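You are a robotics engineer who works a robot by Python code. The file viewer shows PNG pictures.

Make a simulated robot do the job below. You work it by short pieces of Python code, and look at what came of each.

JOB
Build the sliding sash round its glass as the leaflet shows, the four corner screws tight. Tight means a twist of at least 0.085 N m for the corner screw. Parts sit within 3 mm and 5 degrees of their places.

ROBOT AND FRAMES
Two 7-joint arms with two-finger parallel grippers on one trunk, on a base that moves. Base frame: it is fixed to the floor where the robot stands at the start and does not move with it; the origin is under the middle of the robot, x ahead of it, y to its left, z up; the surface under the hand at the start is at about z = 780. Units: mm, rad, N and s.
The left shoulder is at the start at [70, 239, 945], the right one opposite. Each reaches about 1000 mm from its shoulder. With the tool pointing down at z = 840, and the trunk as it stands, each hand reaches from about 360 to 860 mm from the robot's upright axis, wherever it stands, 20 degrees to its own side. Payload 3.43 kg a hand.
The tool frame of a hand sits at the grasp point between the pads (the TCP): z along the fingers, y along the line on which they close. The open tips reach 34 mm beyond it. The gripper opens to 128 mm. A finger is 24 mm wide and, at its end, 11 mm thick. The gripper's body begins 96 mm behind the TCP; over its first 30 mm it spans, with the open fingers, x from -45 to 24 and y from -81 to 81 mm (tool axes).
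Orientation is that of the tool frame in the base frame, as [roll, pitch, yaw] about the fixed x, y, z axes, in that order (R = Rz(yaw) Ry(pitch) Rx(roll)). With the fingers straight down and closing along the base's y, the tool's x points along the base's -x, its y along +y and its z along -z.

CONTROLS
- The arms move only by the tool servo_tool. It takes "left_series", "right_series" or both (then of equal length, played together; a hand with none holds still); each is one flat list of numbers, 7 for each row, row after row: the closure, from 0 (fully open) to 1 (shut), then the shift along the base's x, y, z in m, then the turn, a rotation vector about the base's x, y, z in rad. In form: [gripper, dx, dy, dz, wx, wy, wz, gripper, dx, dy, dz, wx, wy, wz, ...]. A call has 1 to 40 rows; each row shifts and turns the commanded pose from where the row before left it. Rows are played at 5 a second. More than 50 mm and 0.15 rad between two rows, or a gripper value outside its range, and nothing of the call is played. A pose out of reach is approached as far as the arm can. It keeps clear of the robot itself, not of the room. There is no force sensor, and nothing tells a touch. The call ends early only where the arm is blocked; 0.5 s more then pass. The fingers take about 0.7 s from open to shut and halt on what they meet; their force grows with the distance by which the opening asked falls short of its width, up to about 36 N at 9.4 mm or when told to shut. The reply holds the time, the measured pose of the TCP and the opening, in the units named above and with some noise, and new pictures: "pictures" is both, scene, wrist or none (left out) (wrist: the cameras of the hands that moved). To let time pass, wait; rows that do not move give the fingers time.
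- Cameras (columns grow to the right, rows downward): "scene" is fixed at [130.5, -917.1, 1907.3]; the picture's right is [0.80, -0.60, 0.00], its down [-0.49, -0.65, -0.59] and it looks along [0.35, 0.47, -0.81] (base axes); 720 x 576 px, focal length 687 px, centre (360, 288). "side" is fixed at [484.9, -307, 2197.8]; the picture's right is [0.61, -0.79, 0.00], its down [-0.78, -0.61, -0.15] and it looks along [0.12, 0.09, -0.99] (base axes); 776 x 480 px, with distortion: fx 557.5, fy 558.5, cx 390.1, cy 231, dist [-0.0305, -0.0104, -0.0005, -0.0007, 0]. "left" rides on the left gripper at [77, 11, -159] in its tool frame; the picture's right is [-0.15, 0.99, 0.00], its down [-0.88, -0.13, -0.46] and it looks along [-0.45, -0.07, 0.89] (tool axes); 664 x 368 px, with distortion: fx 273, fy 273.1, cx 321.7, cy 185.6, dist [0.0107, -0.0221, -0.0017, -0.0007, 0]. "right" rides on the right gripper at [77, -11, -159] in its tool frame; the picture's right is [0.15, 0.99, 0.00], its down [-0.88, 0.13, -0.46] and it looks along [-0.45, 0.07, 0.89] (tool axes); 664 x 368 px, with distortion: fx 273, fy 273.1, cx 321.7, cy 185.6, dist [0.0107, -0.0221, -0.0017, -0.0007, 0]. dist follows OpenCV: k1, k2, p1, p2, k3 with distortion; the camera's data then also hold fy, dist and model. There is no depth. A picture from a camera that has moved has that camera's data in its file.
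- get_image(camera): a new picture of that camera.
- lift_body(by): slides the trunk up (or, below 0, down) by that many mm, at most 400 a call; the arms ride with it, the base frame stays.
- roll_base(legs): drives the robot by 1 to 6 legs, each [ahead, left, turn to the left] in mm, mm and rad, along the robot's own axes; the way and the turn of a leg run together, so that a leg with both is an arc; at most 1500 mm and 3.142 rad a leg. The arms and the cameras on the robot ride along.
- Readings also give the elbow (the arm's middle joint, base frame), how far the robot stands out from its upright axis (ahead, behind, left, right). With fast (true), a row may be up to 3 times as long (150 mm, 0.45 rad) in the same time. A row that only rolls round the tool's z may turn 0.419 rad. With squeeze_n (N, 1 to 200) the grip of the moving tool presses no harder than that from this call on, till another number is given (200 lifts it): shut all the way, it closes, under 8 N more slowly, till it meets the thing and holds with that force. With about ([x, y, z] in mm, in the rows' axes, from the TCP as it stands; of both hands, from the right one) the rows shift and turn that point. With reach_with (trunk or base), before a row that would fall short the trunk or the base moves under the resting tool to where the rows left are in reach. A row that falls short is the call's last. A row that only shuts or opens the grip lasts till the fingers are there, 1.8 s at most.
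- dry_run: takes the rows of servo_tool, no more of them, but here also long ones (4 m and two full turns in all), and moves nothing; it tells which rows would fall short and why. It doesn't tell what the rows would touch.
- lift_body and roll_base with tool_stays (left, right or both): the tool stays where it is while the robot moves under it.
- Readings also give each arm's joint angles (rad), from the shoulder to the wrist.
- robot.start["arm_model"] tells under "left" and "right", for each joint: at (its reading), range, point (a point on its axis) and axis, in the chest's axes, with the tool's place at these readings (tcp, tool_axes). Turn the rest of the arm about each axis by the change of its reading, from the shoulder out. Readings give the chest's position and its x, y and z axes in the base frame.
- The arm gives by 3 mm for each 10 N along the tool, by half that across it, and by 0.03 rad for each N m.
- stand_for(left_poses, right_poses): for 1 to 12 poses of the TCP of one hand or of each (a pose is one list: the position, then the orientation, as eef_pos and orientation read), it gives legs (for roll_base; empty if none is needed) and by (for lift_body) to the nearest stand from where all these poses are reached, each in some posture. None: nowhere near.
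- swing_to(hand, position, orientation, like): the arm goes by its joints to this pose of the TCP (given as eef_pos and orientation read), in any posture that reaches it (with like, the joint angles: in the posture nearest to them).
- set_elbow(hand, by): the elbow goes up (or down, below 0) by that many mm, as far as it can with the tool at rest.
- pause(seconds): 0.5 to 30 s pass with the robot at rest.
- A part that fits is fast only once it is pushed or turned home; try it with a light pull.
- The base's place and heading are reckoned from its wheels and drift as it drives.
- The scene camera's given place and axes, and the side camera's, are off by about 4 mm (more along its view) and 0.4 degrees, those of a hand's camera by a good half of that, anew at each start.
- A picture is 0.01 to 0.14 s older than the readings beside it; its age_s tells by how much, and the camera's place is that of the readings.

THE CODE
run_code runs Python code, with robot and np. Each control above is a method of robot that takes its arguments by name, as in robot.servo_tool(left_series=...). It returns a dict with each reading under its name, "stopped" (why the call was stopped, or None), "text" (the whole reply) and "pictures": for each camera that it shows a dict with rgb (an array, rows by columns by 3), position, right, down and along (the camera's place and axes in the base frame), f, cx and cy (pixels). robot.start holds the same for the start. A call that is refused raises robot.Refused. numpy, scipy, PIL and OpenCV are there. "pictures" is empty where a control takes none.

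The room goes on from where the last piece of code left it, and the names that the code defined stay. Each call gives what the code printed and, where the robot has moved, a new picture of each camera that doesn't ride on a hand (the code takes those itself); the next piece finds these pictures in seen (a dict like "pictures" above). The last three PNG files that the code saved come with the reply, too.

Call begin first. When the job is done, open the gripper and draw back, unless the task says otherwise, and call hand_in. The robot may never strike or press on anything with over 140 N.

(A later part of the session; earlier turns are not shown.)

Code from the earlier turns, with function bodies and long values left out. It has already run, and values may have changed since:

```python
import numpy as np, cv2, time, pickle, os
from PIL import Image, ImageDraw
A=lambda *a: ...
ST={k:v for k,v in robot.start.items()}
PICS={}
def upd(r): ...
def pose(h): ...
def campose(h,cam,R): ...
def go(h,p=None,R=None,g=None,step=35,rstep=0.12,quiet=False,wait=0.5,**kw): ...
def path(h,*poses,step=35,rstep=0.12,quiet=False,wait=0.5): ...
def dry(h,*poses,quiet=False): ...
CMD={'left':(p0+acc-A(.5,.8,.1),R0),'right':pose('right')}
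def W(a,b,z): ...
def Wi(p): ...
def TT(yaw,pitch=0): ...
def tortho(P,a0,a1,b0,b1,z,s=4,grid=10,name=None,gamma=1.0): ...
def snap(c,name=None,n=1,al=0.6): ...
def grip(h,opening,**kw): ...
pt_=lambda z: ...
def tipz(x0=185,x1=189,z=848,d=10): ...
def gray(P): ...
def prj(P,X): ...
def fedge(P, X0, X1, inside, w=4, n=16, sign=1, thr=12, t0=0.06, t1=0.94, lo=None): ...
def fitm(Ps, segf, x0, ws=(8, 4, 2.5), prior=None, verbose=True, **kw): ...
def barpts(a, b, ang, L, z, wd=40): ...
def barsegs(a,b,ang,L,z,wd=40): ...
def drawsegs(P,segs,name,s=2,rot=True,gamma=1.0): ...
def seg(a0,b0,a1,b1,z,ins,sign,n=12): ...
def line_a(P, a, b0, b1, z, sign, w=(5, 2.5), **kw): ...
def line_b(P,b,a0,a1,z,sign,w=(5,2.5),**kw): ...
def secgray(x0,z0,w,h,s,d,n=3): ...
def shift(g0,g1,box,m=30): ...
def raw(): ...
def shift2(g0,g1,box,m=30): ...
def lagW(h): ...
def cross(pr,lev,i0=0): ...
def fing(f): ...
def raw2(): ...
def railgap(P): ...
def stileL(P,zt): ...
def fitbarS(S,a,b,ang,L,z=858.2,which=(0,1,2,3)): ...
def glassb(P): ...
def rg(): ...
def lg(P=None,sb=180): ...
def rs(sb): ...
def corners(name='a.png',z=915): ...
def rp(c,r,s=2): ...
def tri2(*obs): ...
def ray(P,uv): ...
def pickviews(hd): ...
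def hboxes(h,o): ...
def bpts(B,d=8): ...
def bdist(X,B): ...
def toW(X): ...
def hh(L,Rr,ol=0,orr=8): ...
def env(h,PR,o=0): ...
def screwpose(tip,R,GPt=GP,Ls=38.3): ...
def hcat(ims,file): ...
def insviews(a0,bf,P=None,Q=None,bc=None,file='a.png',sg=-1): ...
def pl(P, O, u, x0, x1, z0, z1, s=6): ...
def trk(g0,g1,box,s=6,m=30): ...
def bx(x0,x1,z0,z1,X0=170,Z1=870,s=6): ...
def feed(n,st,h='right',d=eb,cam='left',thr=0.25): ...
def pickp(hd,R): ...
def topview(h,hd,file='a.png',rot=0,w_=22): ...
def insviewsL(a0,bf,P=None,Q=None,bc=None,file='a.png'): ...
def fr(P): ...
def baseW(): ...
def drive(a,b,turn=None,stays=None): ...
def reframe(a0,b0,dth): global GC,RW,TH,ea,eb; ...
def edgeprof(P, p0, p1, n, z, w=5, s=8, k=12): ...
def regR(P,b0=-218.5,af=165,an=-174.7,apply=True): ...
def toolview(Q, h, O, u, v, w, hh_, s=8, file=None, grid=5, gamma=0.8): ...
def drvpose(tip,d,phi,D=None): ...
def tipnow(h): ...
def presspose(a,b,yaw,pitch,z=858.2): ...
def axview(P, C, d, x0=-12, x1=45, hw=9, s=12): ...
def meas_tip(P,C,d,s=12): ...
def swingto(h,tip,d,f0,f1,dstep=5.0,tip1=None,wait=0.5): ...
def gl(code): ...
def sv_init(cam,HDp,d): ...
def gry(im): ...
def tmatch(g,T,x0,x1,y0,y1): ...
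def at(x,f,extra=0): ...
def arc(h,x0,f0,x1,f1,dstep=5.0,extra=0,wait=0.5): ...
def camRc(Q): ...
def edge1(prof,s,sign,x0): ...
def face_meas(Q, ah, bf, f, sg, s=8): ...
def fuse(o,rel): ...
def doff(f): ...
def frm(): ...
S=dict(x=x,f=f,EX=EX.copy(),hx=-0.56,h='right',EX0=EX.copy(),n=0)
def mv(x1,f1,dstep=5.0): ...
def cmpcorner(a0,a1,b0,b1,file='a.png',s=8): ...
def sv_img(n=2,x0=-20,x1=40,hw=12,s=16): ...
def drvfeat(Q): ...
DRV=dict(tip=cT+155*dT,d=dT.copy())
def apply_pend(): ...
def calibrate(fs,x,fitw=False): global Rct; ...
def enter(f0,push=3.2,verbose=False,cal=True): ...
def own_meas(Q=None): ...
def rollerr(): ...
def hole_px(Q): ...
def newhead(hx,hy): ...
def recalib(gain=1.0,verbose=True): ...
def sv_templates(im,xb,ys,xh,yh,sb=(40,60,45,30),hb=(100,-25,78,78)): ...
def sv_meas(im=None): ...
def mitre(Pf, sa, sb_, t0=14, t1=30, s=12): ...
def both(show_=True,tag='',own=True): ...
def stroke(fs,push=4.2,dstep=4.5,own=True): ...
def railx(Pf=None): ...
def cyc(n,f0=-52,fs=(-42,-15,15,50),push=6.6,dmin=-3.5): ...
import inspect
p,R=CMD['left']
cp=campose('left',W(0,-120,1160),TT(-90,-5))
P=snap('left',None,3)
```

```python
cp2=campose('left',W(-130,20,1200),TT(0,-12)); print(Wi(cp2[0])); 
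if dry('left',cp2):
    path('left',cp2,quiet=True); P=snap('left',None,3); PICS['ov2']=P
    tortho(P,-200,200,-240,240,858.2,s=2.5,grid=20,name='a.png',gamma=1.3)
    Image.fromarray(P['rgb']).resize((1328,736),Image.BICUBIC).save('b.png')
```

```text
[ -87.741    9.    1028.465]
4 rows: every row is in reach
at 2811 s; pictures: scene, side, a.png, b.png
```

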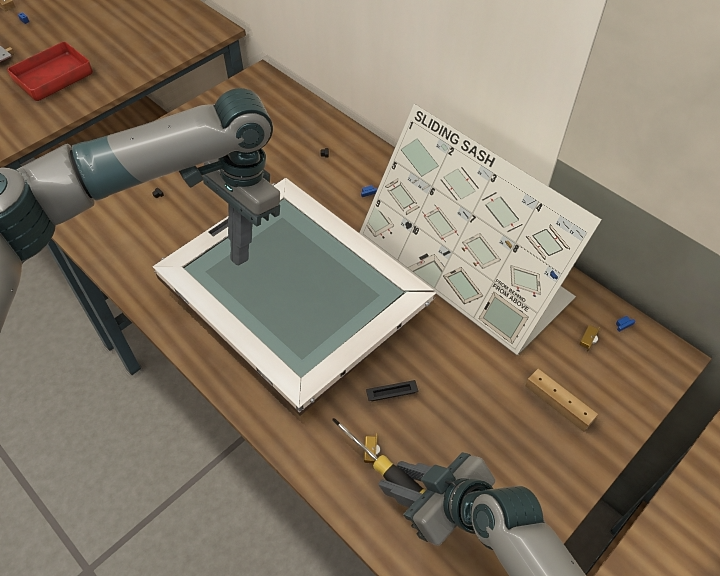

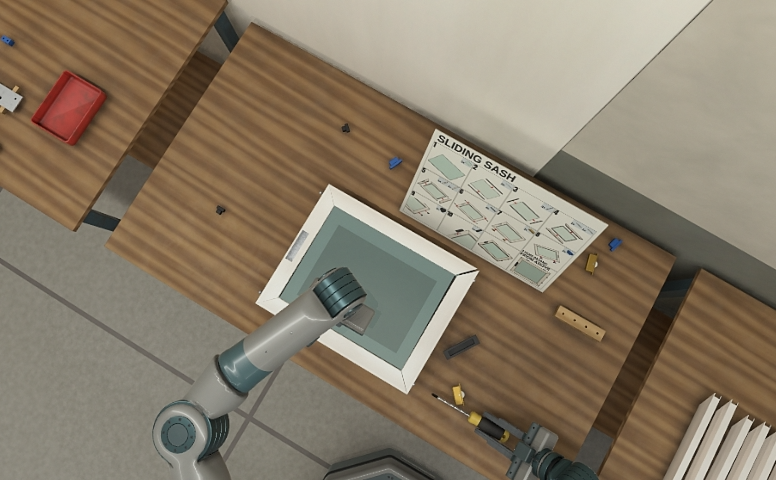

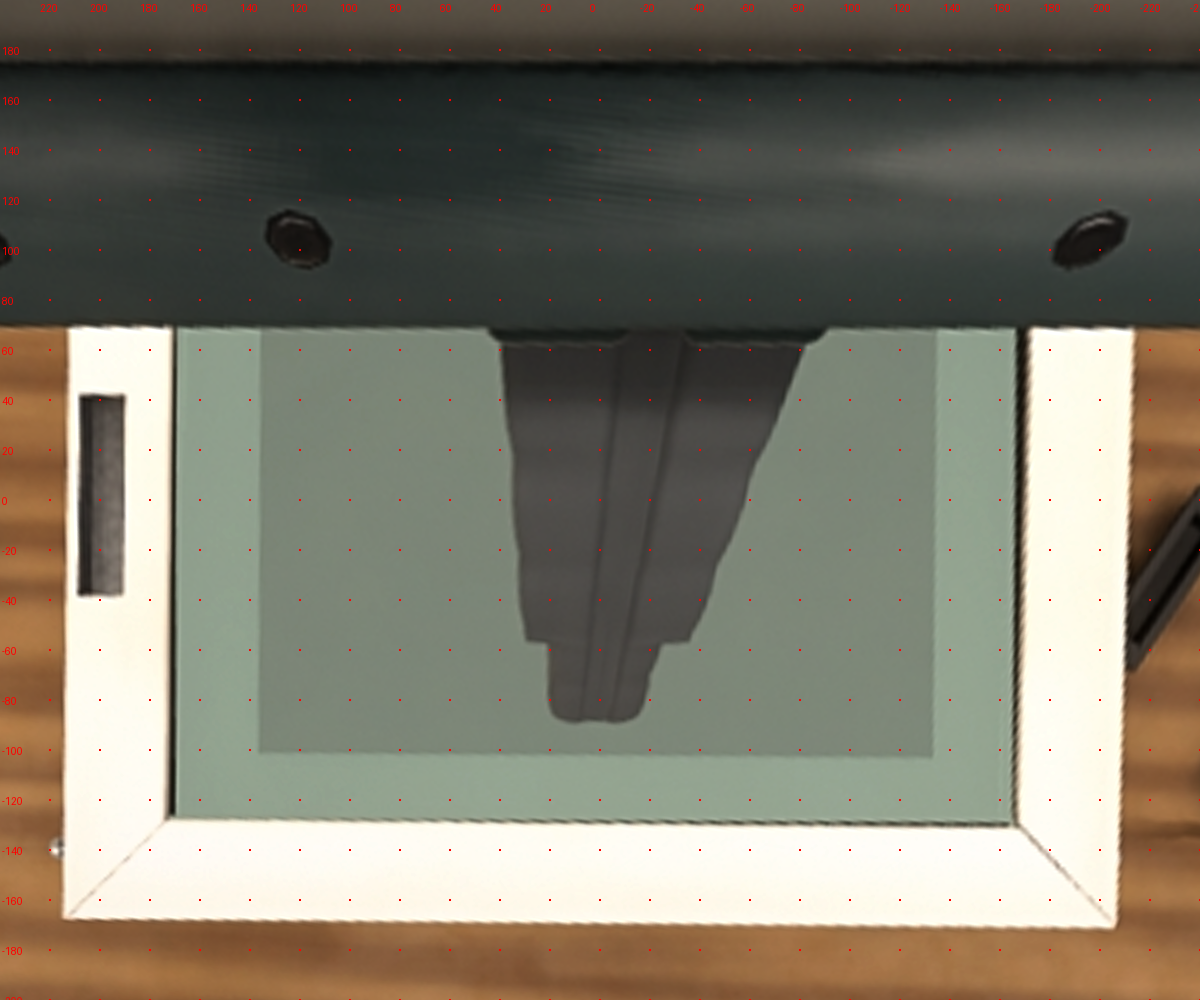

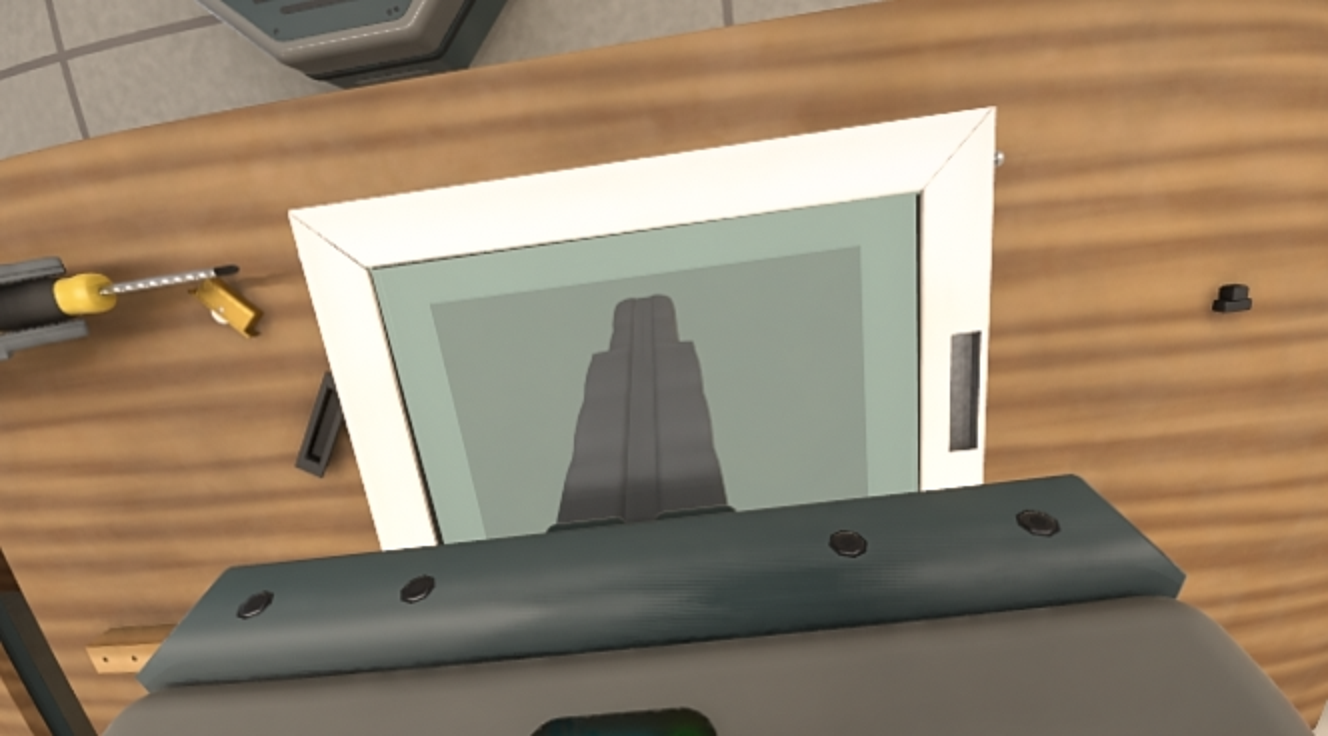

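```python
if dry('left',(W(-112,236,930),TT(0)),(W(-112,236,877),TT(0))):
    path('left',(W(-112,236,930),TT(0)),quiet=True); path('left',(W(-112,236,877),TT(0)),quiet=True,step=20)
    P=snap('left',None,3); PICS['pl0']=P
    tortho(P,-185,-40,120,260,858.2,s=6,grid=10,name='a.png',gamma=1.5)
    E=edgeprof(P,(-95,214),(-60,214),(0,1),858.2); print(E[:,1].mean()); print(Wi(pose('left')[0]))
```

```text
4 rows: every row is in reach
215.09493963642402
[-112.219  235.974  877.1  ]
at 2816 s; pictures: scene, side, a.png
```

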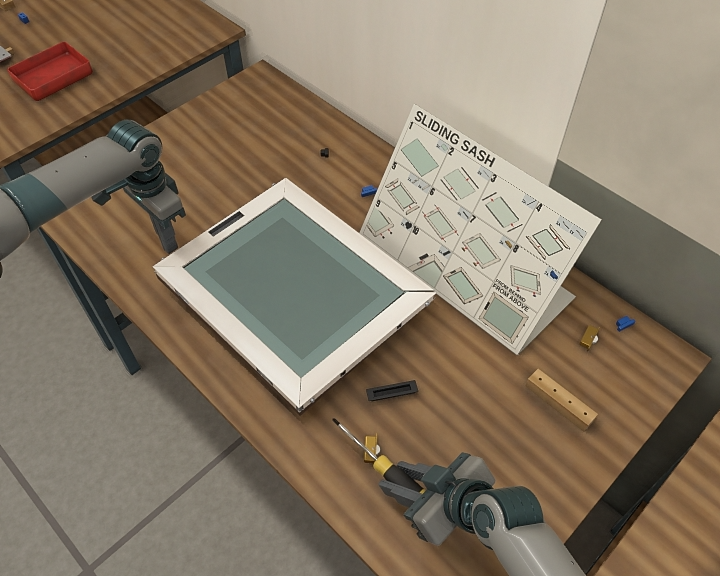

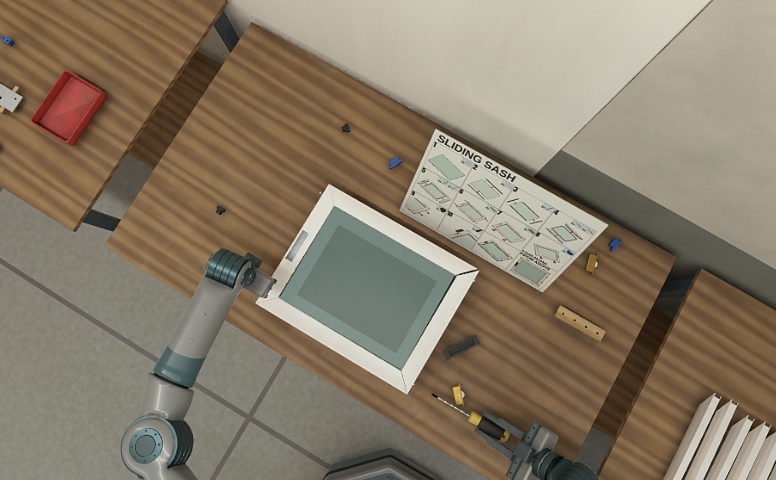

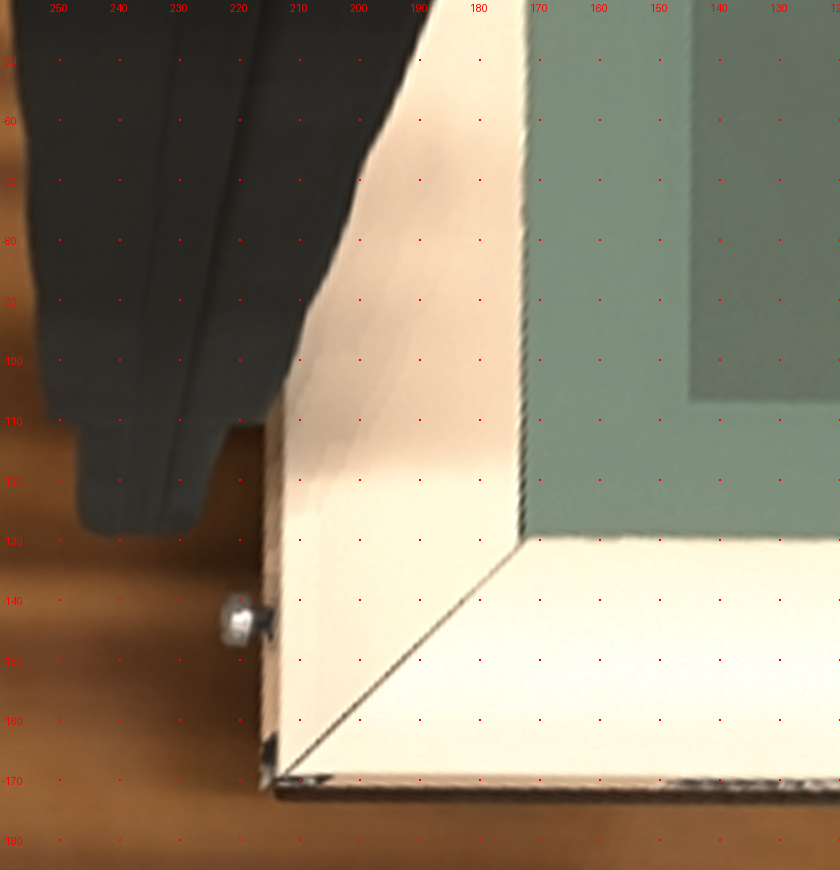

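```python
def lm():
    P=snap('left',None,2)
    e=edgeprof(P,(-125,172),(-95,172),(0,-1),858.2,w=4)[:,1].mean(); pd=edgeprof(P,(-100,145),(-70,145),(0,-1),858.2,w=4)[:,1].mean()
    return P,round(e,2),round(pd,2)
print(lm()[1:])
for b in (226,224.5,223,222):
    path('left',(W(-112,b,877),TT(0)),quiet=True); P,e,pd=lm(); print(b,Wi(pose('left')[0]).round(1),e,pd)
tortho(P,-185,-40,120,260,858.2,s=6,grid=10,name='a.png',gamma=1.5)
```

```text
(np.float64(173.39), np.float64(145.11))
226 [-112.3  225.2  876.5] 173.02 144.2
224.5 [-112.5  224.1  877.7] 174.03 145.12
223 [-112.5  221.8  876.2] 173.11 144.35
222 [-111.2  221.4  876.8] 172.02 144.13
at 2820 s; pictures: scene, side, a.png
```

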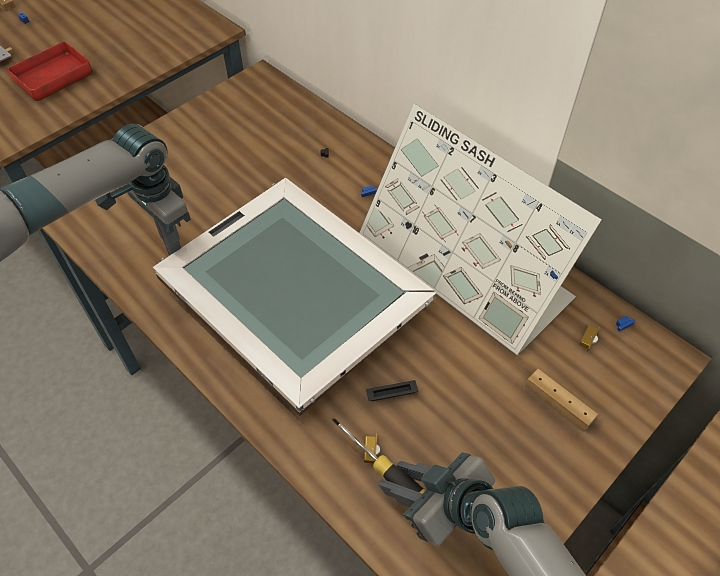

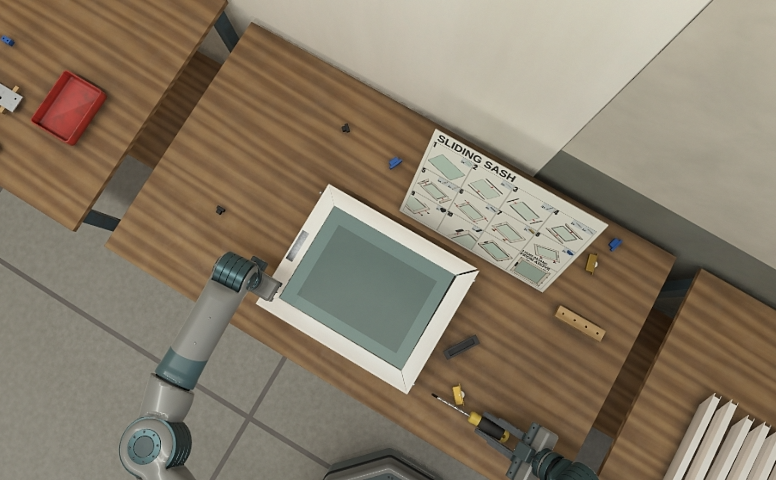

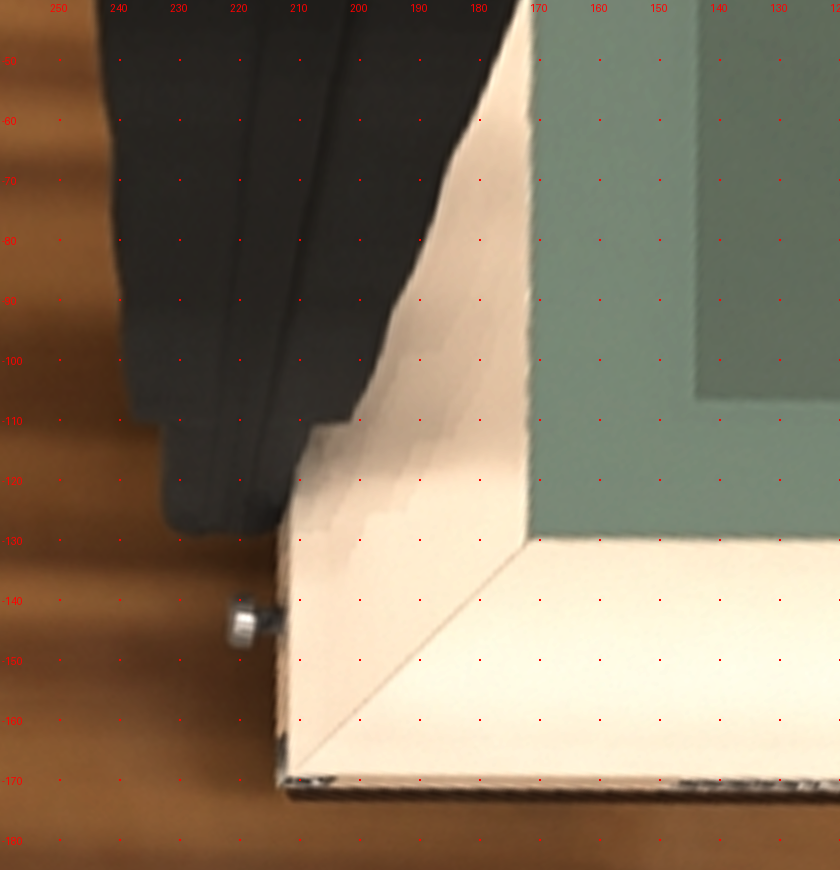

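```python
for b in (221,220):
    path('left',(W(-112,b,877),TT(0)),quiet=True); P,e,pd=lm(); print(b,Wi(pose('left')[0]).round(1),e,pd,round(e-pd,2))
    if e-pd<26.2: break
path('left',(W(-112,230,877),TT(0)),quiet=True); P,e,pd=lm(); print(e-pd)
tortho(P,-185,-40,120,260,858.2,s=6,grid=10,name='b.png',gamma=1.5)
path('left',(W(-112,230,940),TT(0)),cp2,quiet=True); P=snap('left',None,3); PICS['ov3']=P
tortho(P,-200,80,-240,240,858.2,s=2.5,grid=20,name='a.png',gamma=1.3)
```

```text
221 [-112.9  221.5  875.9] 171.26 144.42 26.84
220 [-113.   221.4  875.8] 170.66 143.88 26.78
26.439999999999998
at 2827 s; pictures: scene, side, b.png, a.png
```

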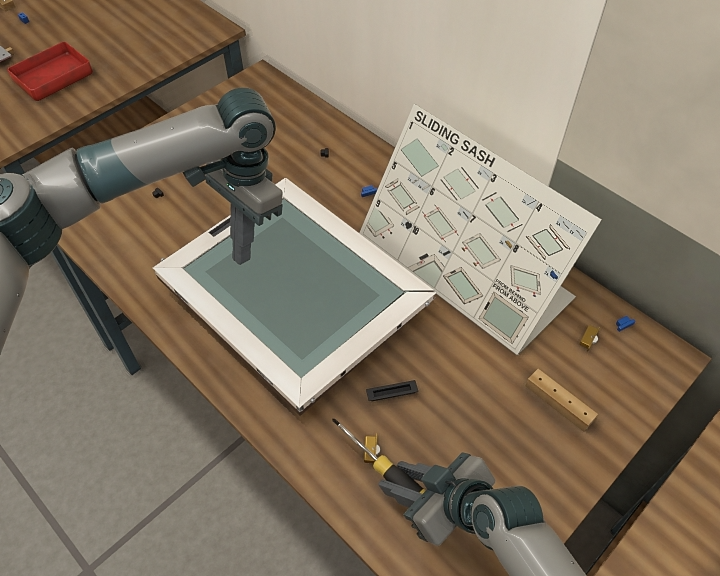

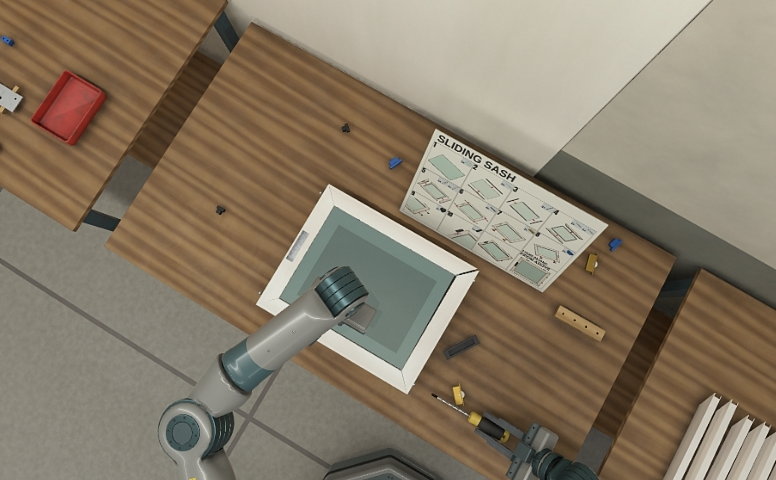

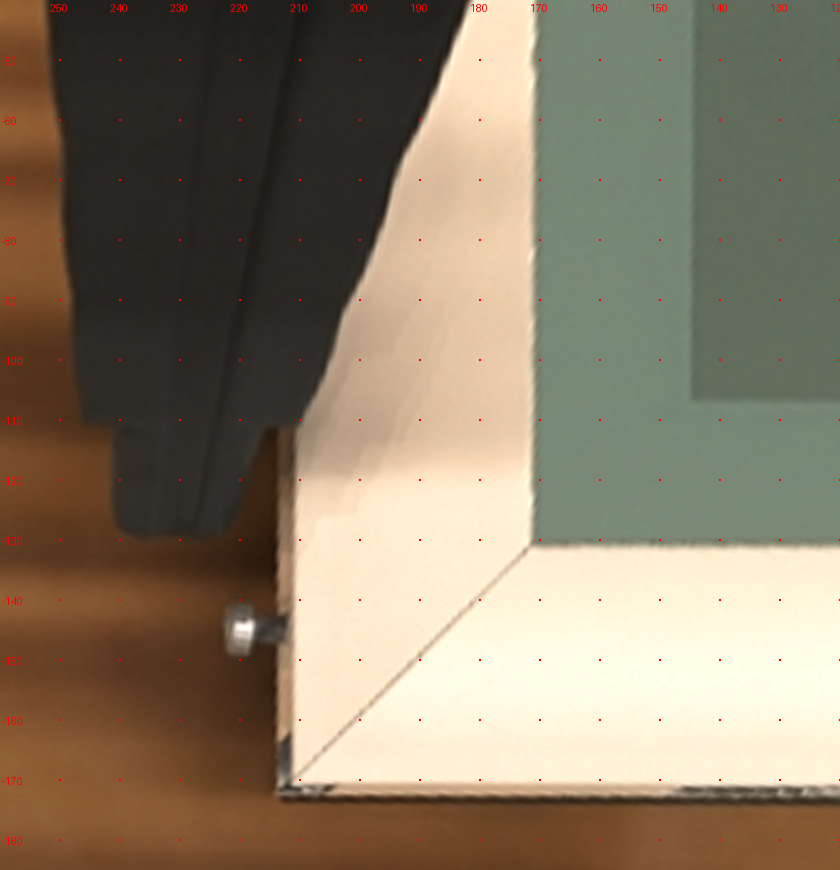

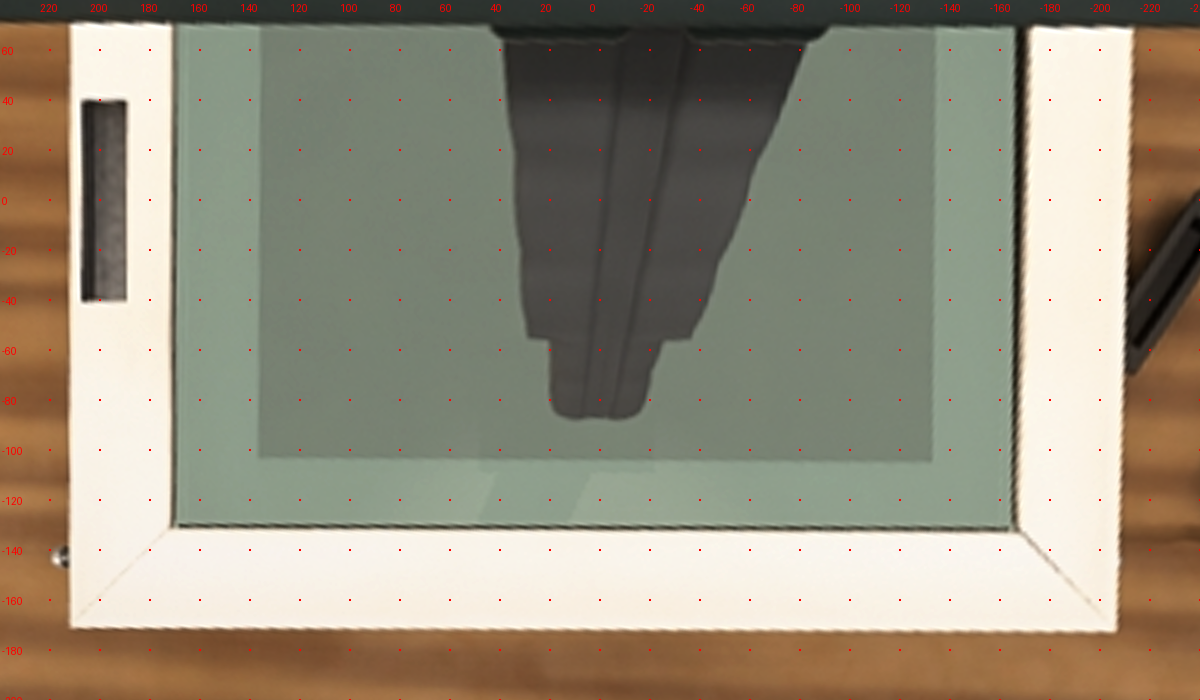

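```python
pp=lambda b,z=848: presspose(105,b,0,30,z=z)
print(env('left',pp(-236)),hh(pp(-236),CMD['right'],0,32))
if dry('left',pp(-236,900),pp(-236),pp(-220)):
    path('left',pp(-236,900),quiet=True); path('left',pp(-236),quiet=True,step=20)
    P=snap('left',None,3); PICS['pr0']=P
    tortho(P,0,190,-260,-120,858.2,s=5,grid=10,name='a.png',gamma=1.5)
    Image.fromarray(P['rgb']).resize((1328,736),Image.BICUBIC).save('b.png')
```

```text
{'table': 66, 'sash': 12, 'block': 195, 'leaf': 107} 138.7
5 rows: every row is in reach
at 2832 s; pictures: scene, side, a.png, b.png
```

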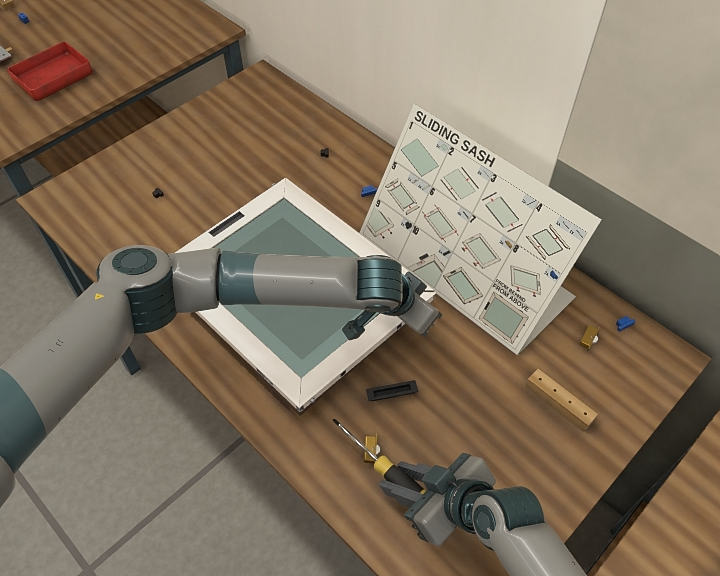

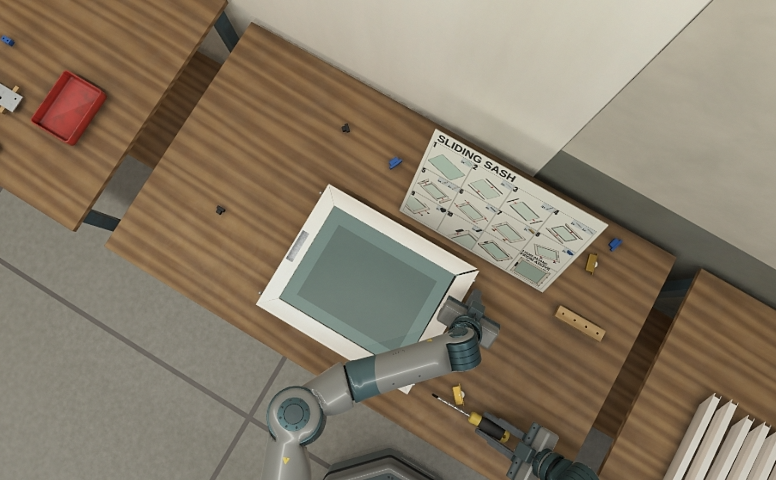

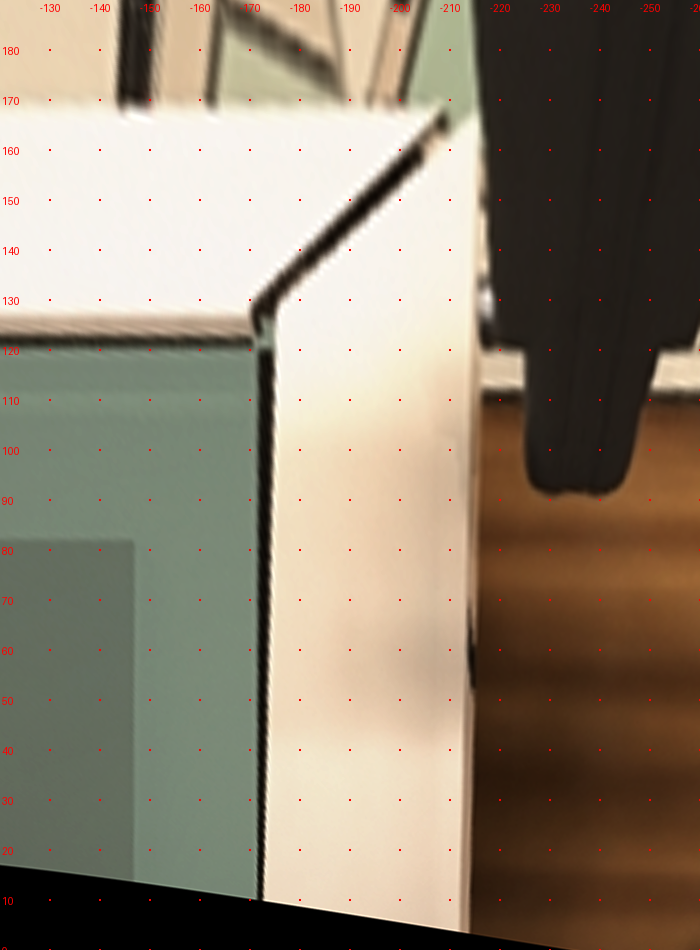

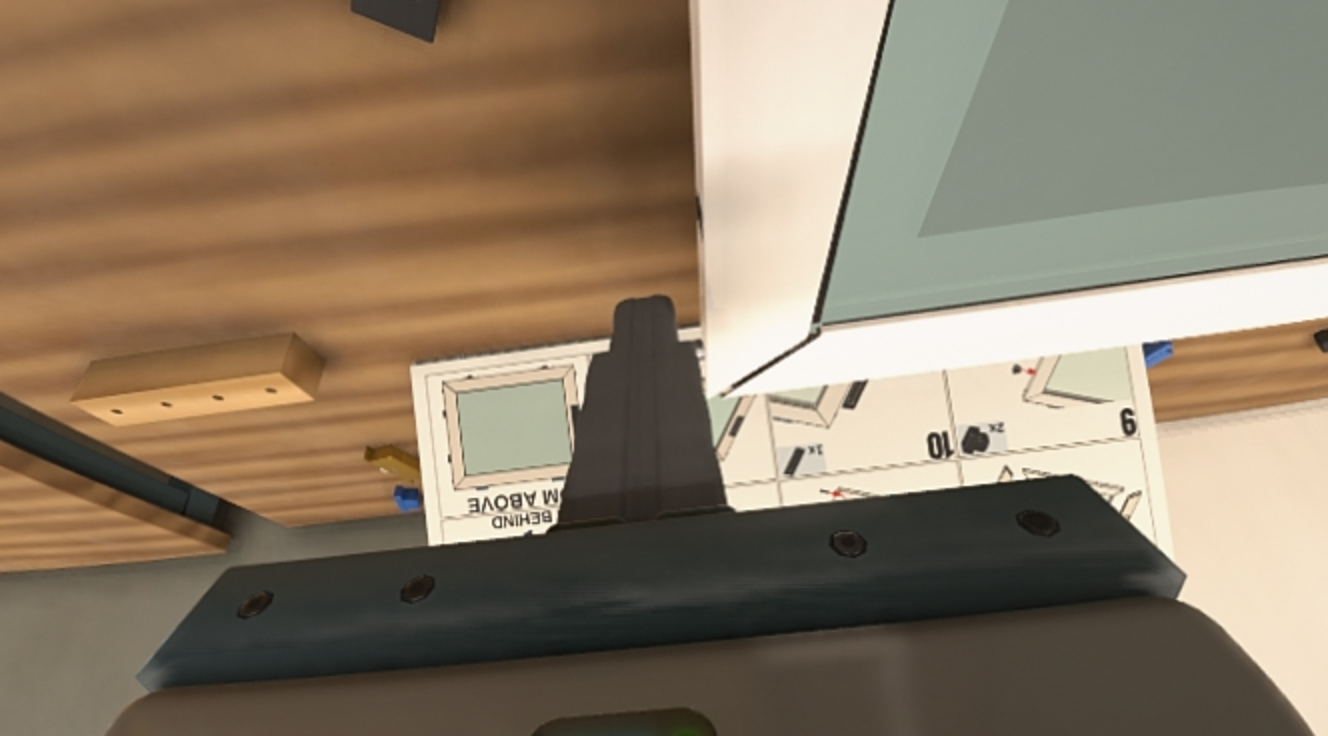

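```python
ims=[]
for b in (-226,-224,-222,-220.5):
    path('left',pp(b),quiet=True); P=snap('left',None,2)
    e=edgeprof(P,(60,-173),(100,-173),(0,1),858.2,w=5)[:,1].mean(); pd=edgeprof(P,(40,-147),(75,-147),(0,1),858.2,w=4)[:,1].mean()
    print(b,lagW('left'),round(e,2),round(pd,2),round(e-pd,2),mitre(P,1,-1))
    ims.append(tortho(P,60,190,-230,-140,858.2,s=4,grid=10,gamma=1.5))
hcat(ims,'a.png')
```

```text
-226 [ 1.   0.4 -1.9] -173.6 -145.67 -27.93 4.04
-224 [ 0.1  0.8 -1.2] -173.16 -145.38 -27.78 3.92
-222 [ 0.2 -0.3 -0.4] -171.32 -145.01 -26.31 2.31
-220.5 [ 1.   0.5 -0.1] -170.01 -144.85 -25.16 0.87
at 2836 s; pictures: scene, side, a.png
```

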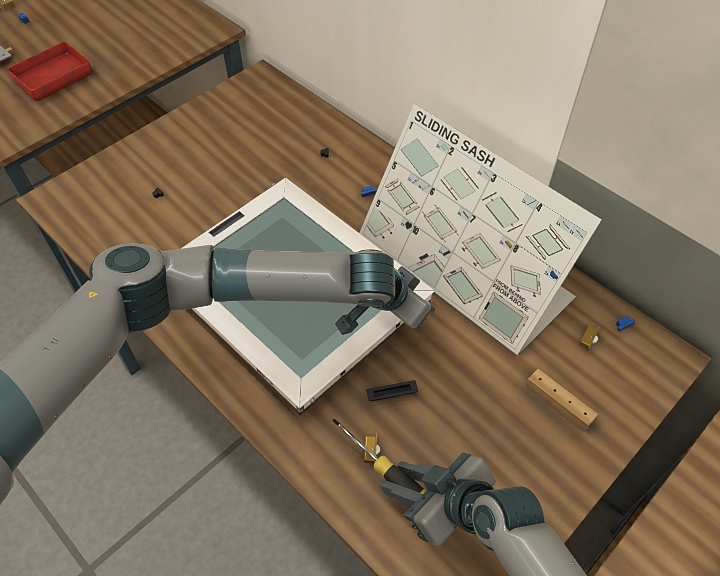

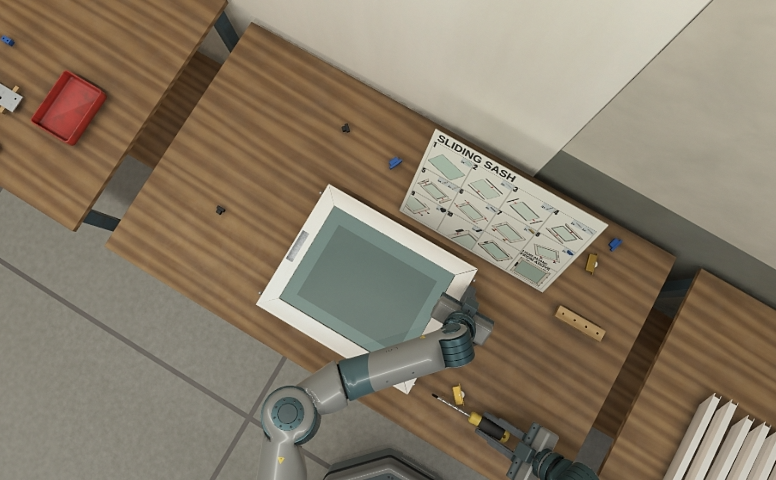

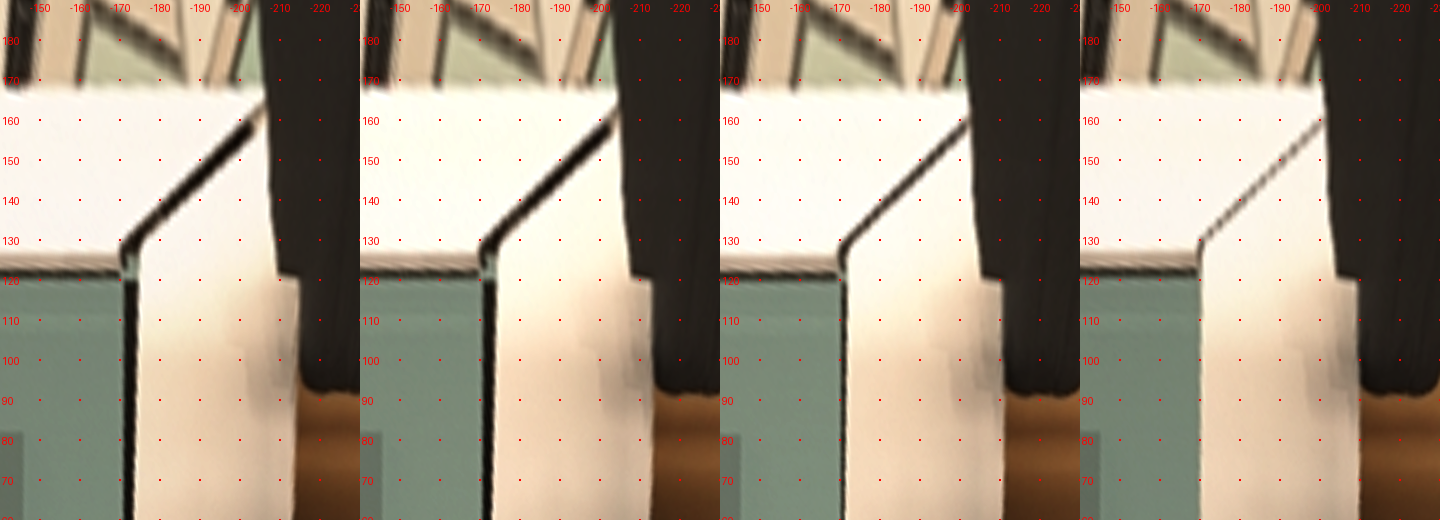

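```python
b=-219.3
path('left',pp(b),quiet=True); P=snap('left',None,2); print(lagW('left'),mitre(P,1,-1))
path('left',pp(-232),quiet=True); P=snap('left',None,2); print(mitre(P,1,-1)); tortho(P,60,190,-230,-140,858.2,s=6,grid=10,gamma=1.5,name='b.png')
path('left',pp(-232,920),cp,quiet=True); P=snap('left',None,3); PICS['ov4']=P
tortho(P,-200,200,-240,-20,858.2,s=2.5,grid=20,name='a.png',gamma=1.3)
regR(P,b0=-209.6,af=169.8,an=-169.8,apply=False)
```

```text
[ 0.7  0.3 -0.3] -0.03
0.04
right [  -0.004 -209.242] 0.026175597367257258 far [  0.002 170.363] 170.01607118634703 near [   0.007 -168.734] -169.80716006605977
0.7346706940825157 0.35739968259014177 -0.24487524829337567
at 2842 s; pictures: scene, side, b.png, a.png
```

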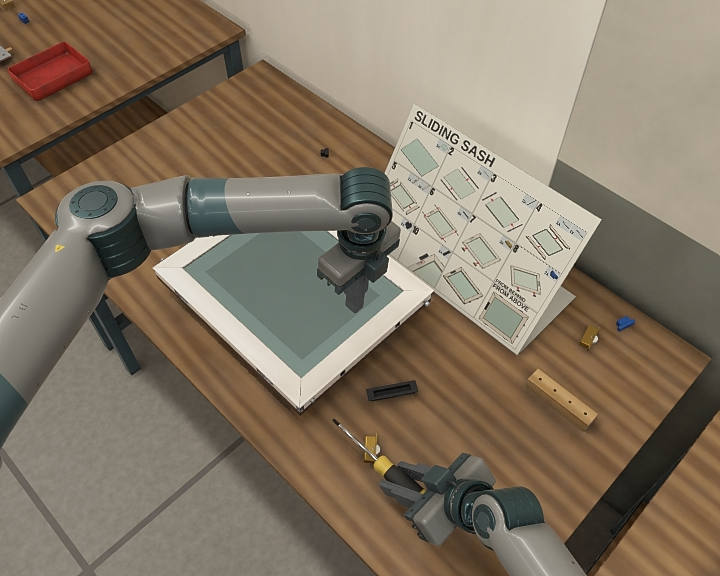

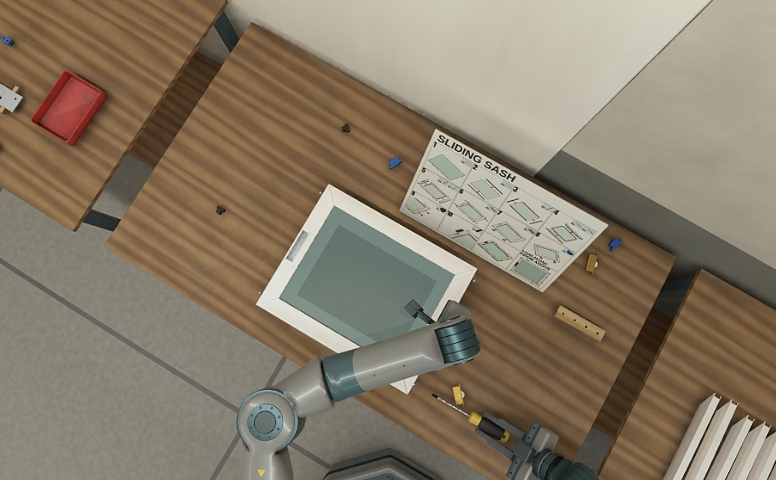

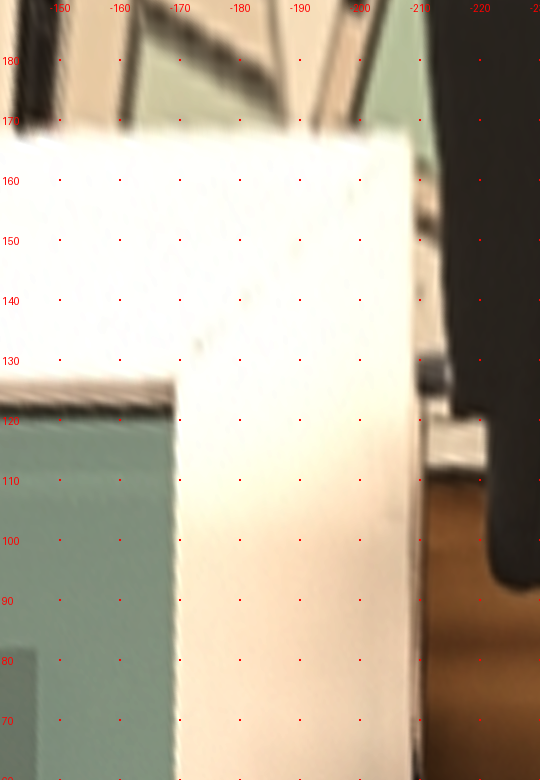

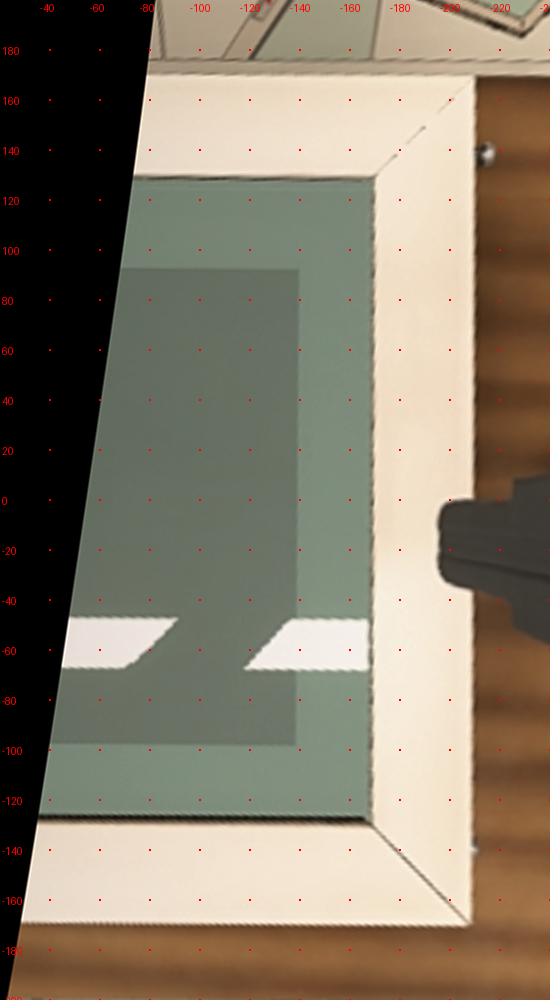

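```python
LP=lambda z,a=-149.8,b=-150: (W(a,b,z),TT(90))
print([hh(LP(888),at(x,f),52,32) for x in (-8,40) for f in (-52,0,50)])
mid=(W(-80,-170,1000),TT(0))
if dry('left',mid,LP(940),LP(888)):
    path('left',mid,LP(940),quiet=True); grip('left',52)
    path('left',LP(900),quiet=True,step=20)
    P=snap('left',None,3); PICS['pn0']=P
    tortho(P,-200,-100,-260,-120,858.2,s=8,grid=10,gamma=1.5,name='a.png')
    Image.fromarray(P['rgb']).resize((1328,736),Image.BICUBIC).save('b.png'); print(Wi(pose('left')[0]),ST['left_joints'] if 'left_joints' in ST else list(ST))
```

```text
[np.float64(152.5), np.float64(160.0), np.float64(154.2), np.float64(199.0), np.float64(204.7), np.float64(200.2)]
9 rows: every row is in reach
left opening 52.2
[-150.723 -148.959  901.4  ] ['stopped', 'text', 't', 'left_eef_pos', 'left_orientation', 'left_opening', 'left_joint angles', 'left_elbow', 'right_eef_pos', 'right_orientation', 'right_opening', 'right_joint angles', 'right_elbow', 'trunk travel left (down, up)', 'robot x, y, heading', 'stands out', 'chest position', 'chest axes', 'pictures', 'arm_model', 'right hand out of reach, approached as far as the arm can', "right joints allow a turn about the tool's z of", "left joints allow a turn about the tool's z of", 'taken', 'left hand out of reach, approached as far as the arm can']
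at 2852 s; pictures: scene, side, a.png, b.png
```

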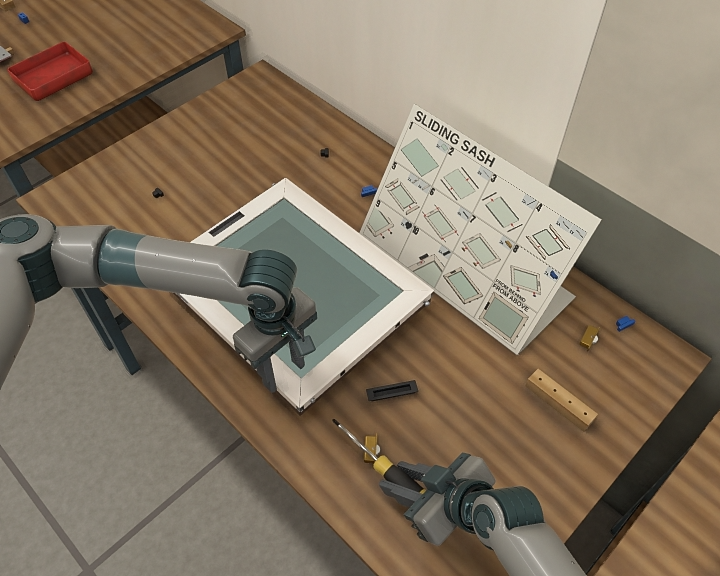

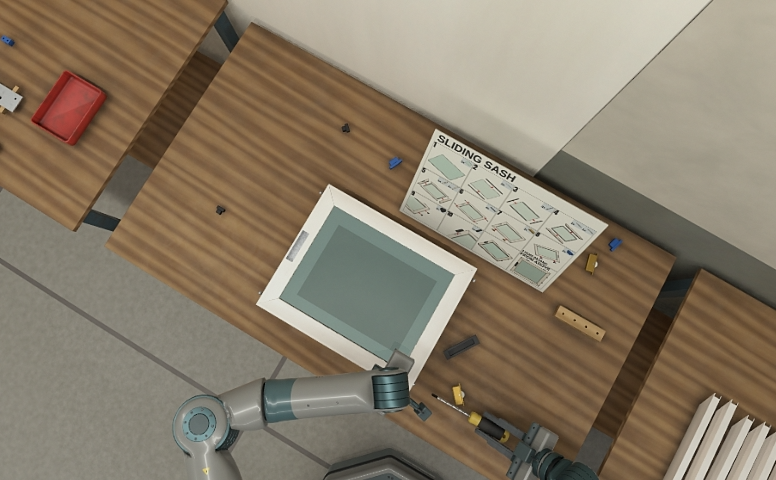

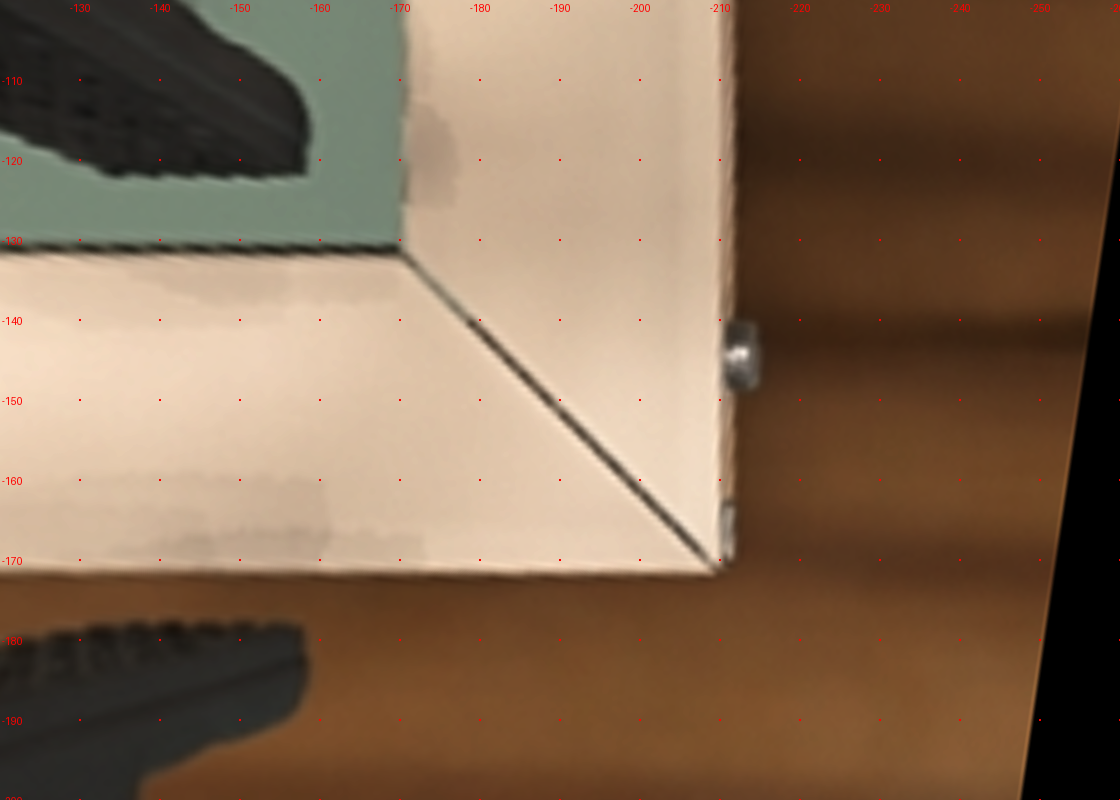

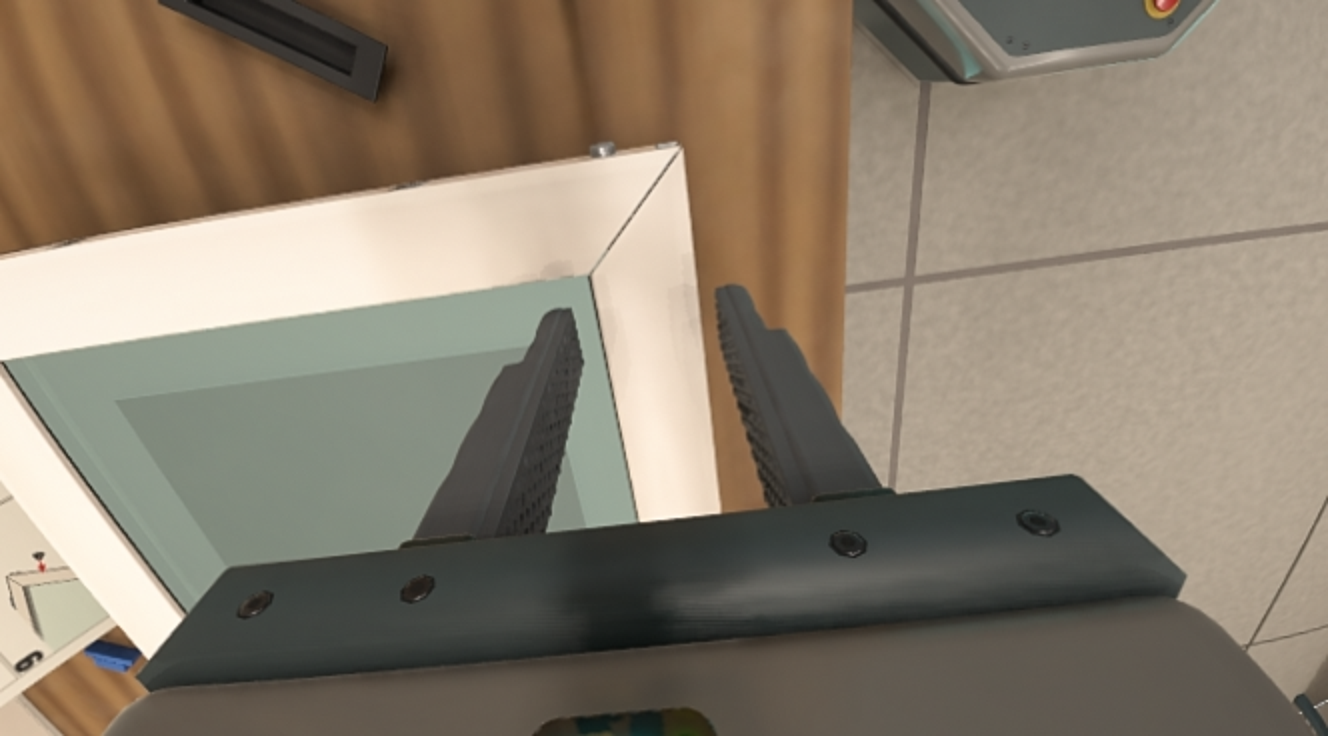

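```python
def avgp(h,n=4):
    L=[]
    for i in range(n):
        r=robot.get_image(camera=h); 
        if h+'_eef_pos' in r: L.append(r[h+'_eef_pos'])
        else: upd(robot.pause(seconds=0.5)); L.append(ST[h+'_eef_pos'])
    return Wi(np.mean(L,0)).round(2)
path('left',LP(890),quiet=True,step=5); p=avgp('left'); print(p)
z=890-(p[2]-888.3); path('left',LP(z),quiet=True); p=avgp('left'); print(z,p)
P=snap('left',None,3); tortho(P,-200,-100,-260,-120,858.2,s=8,grid=10,gamma=1.5,name='a.png')
```

```text
[-151.14 -149.64  891.5 ]
886.8 [-150.03 -149.85  888.78]
at 2858 s; pictures: scene, side, a.png
```

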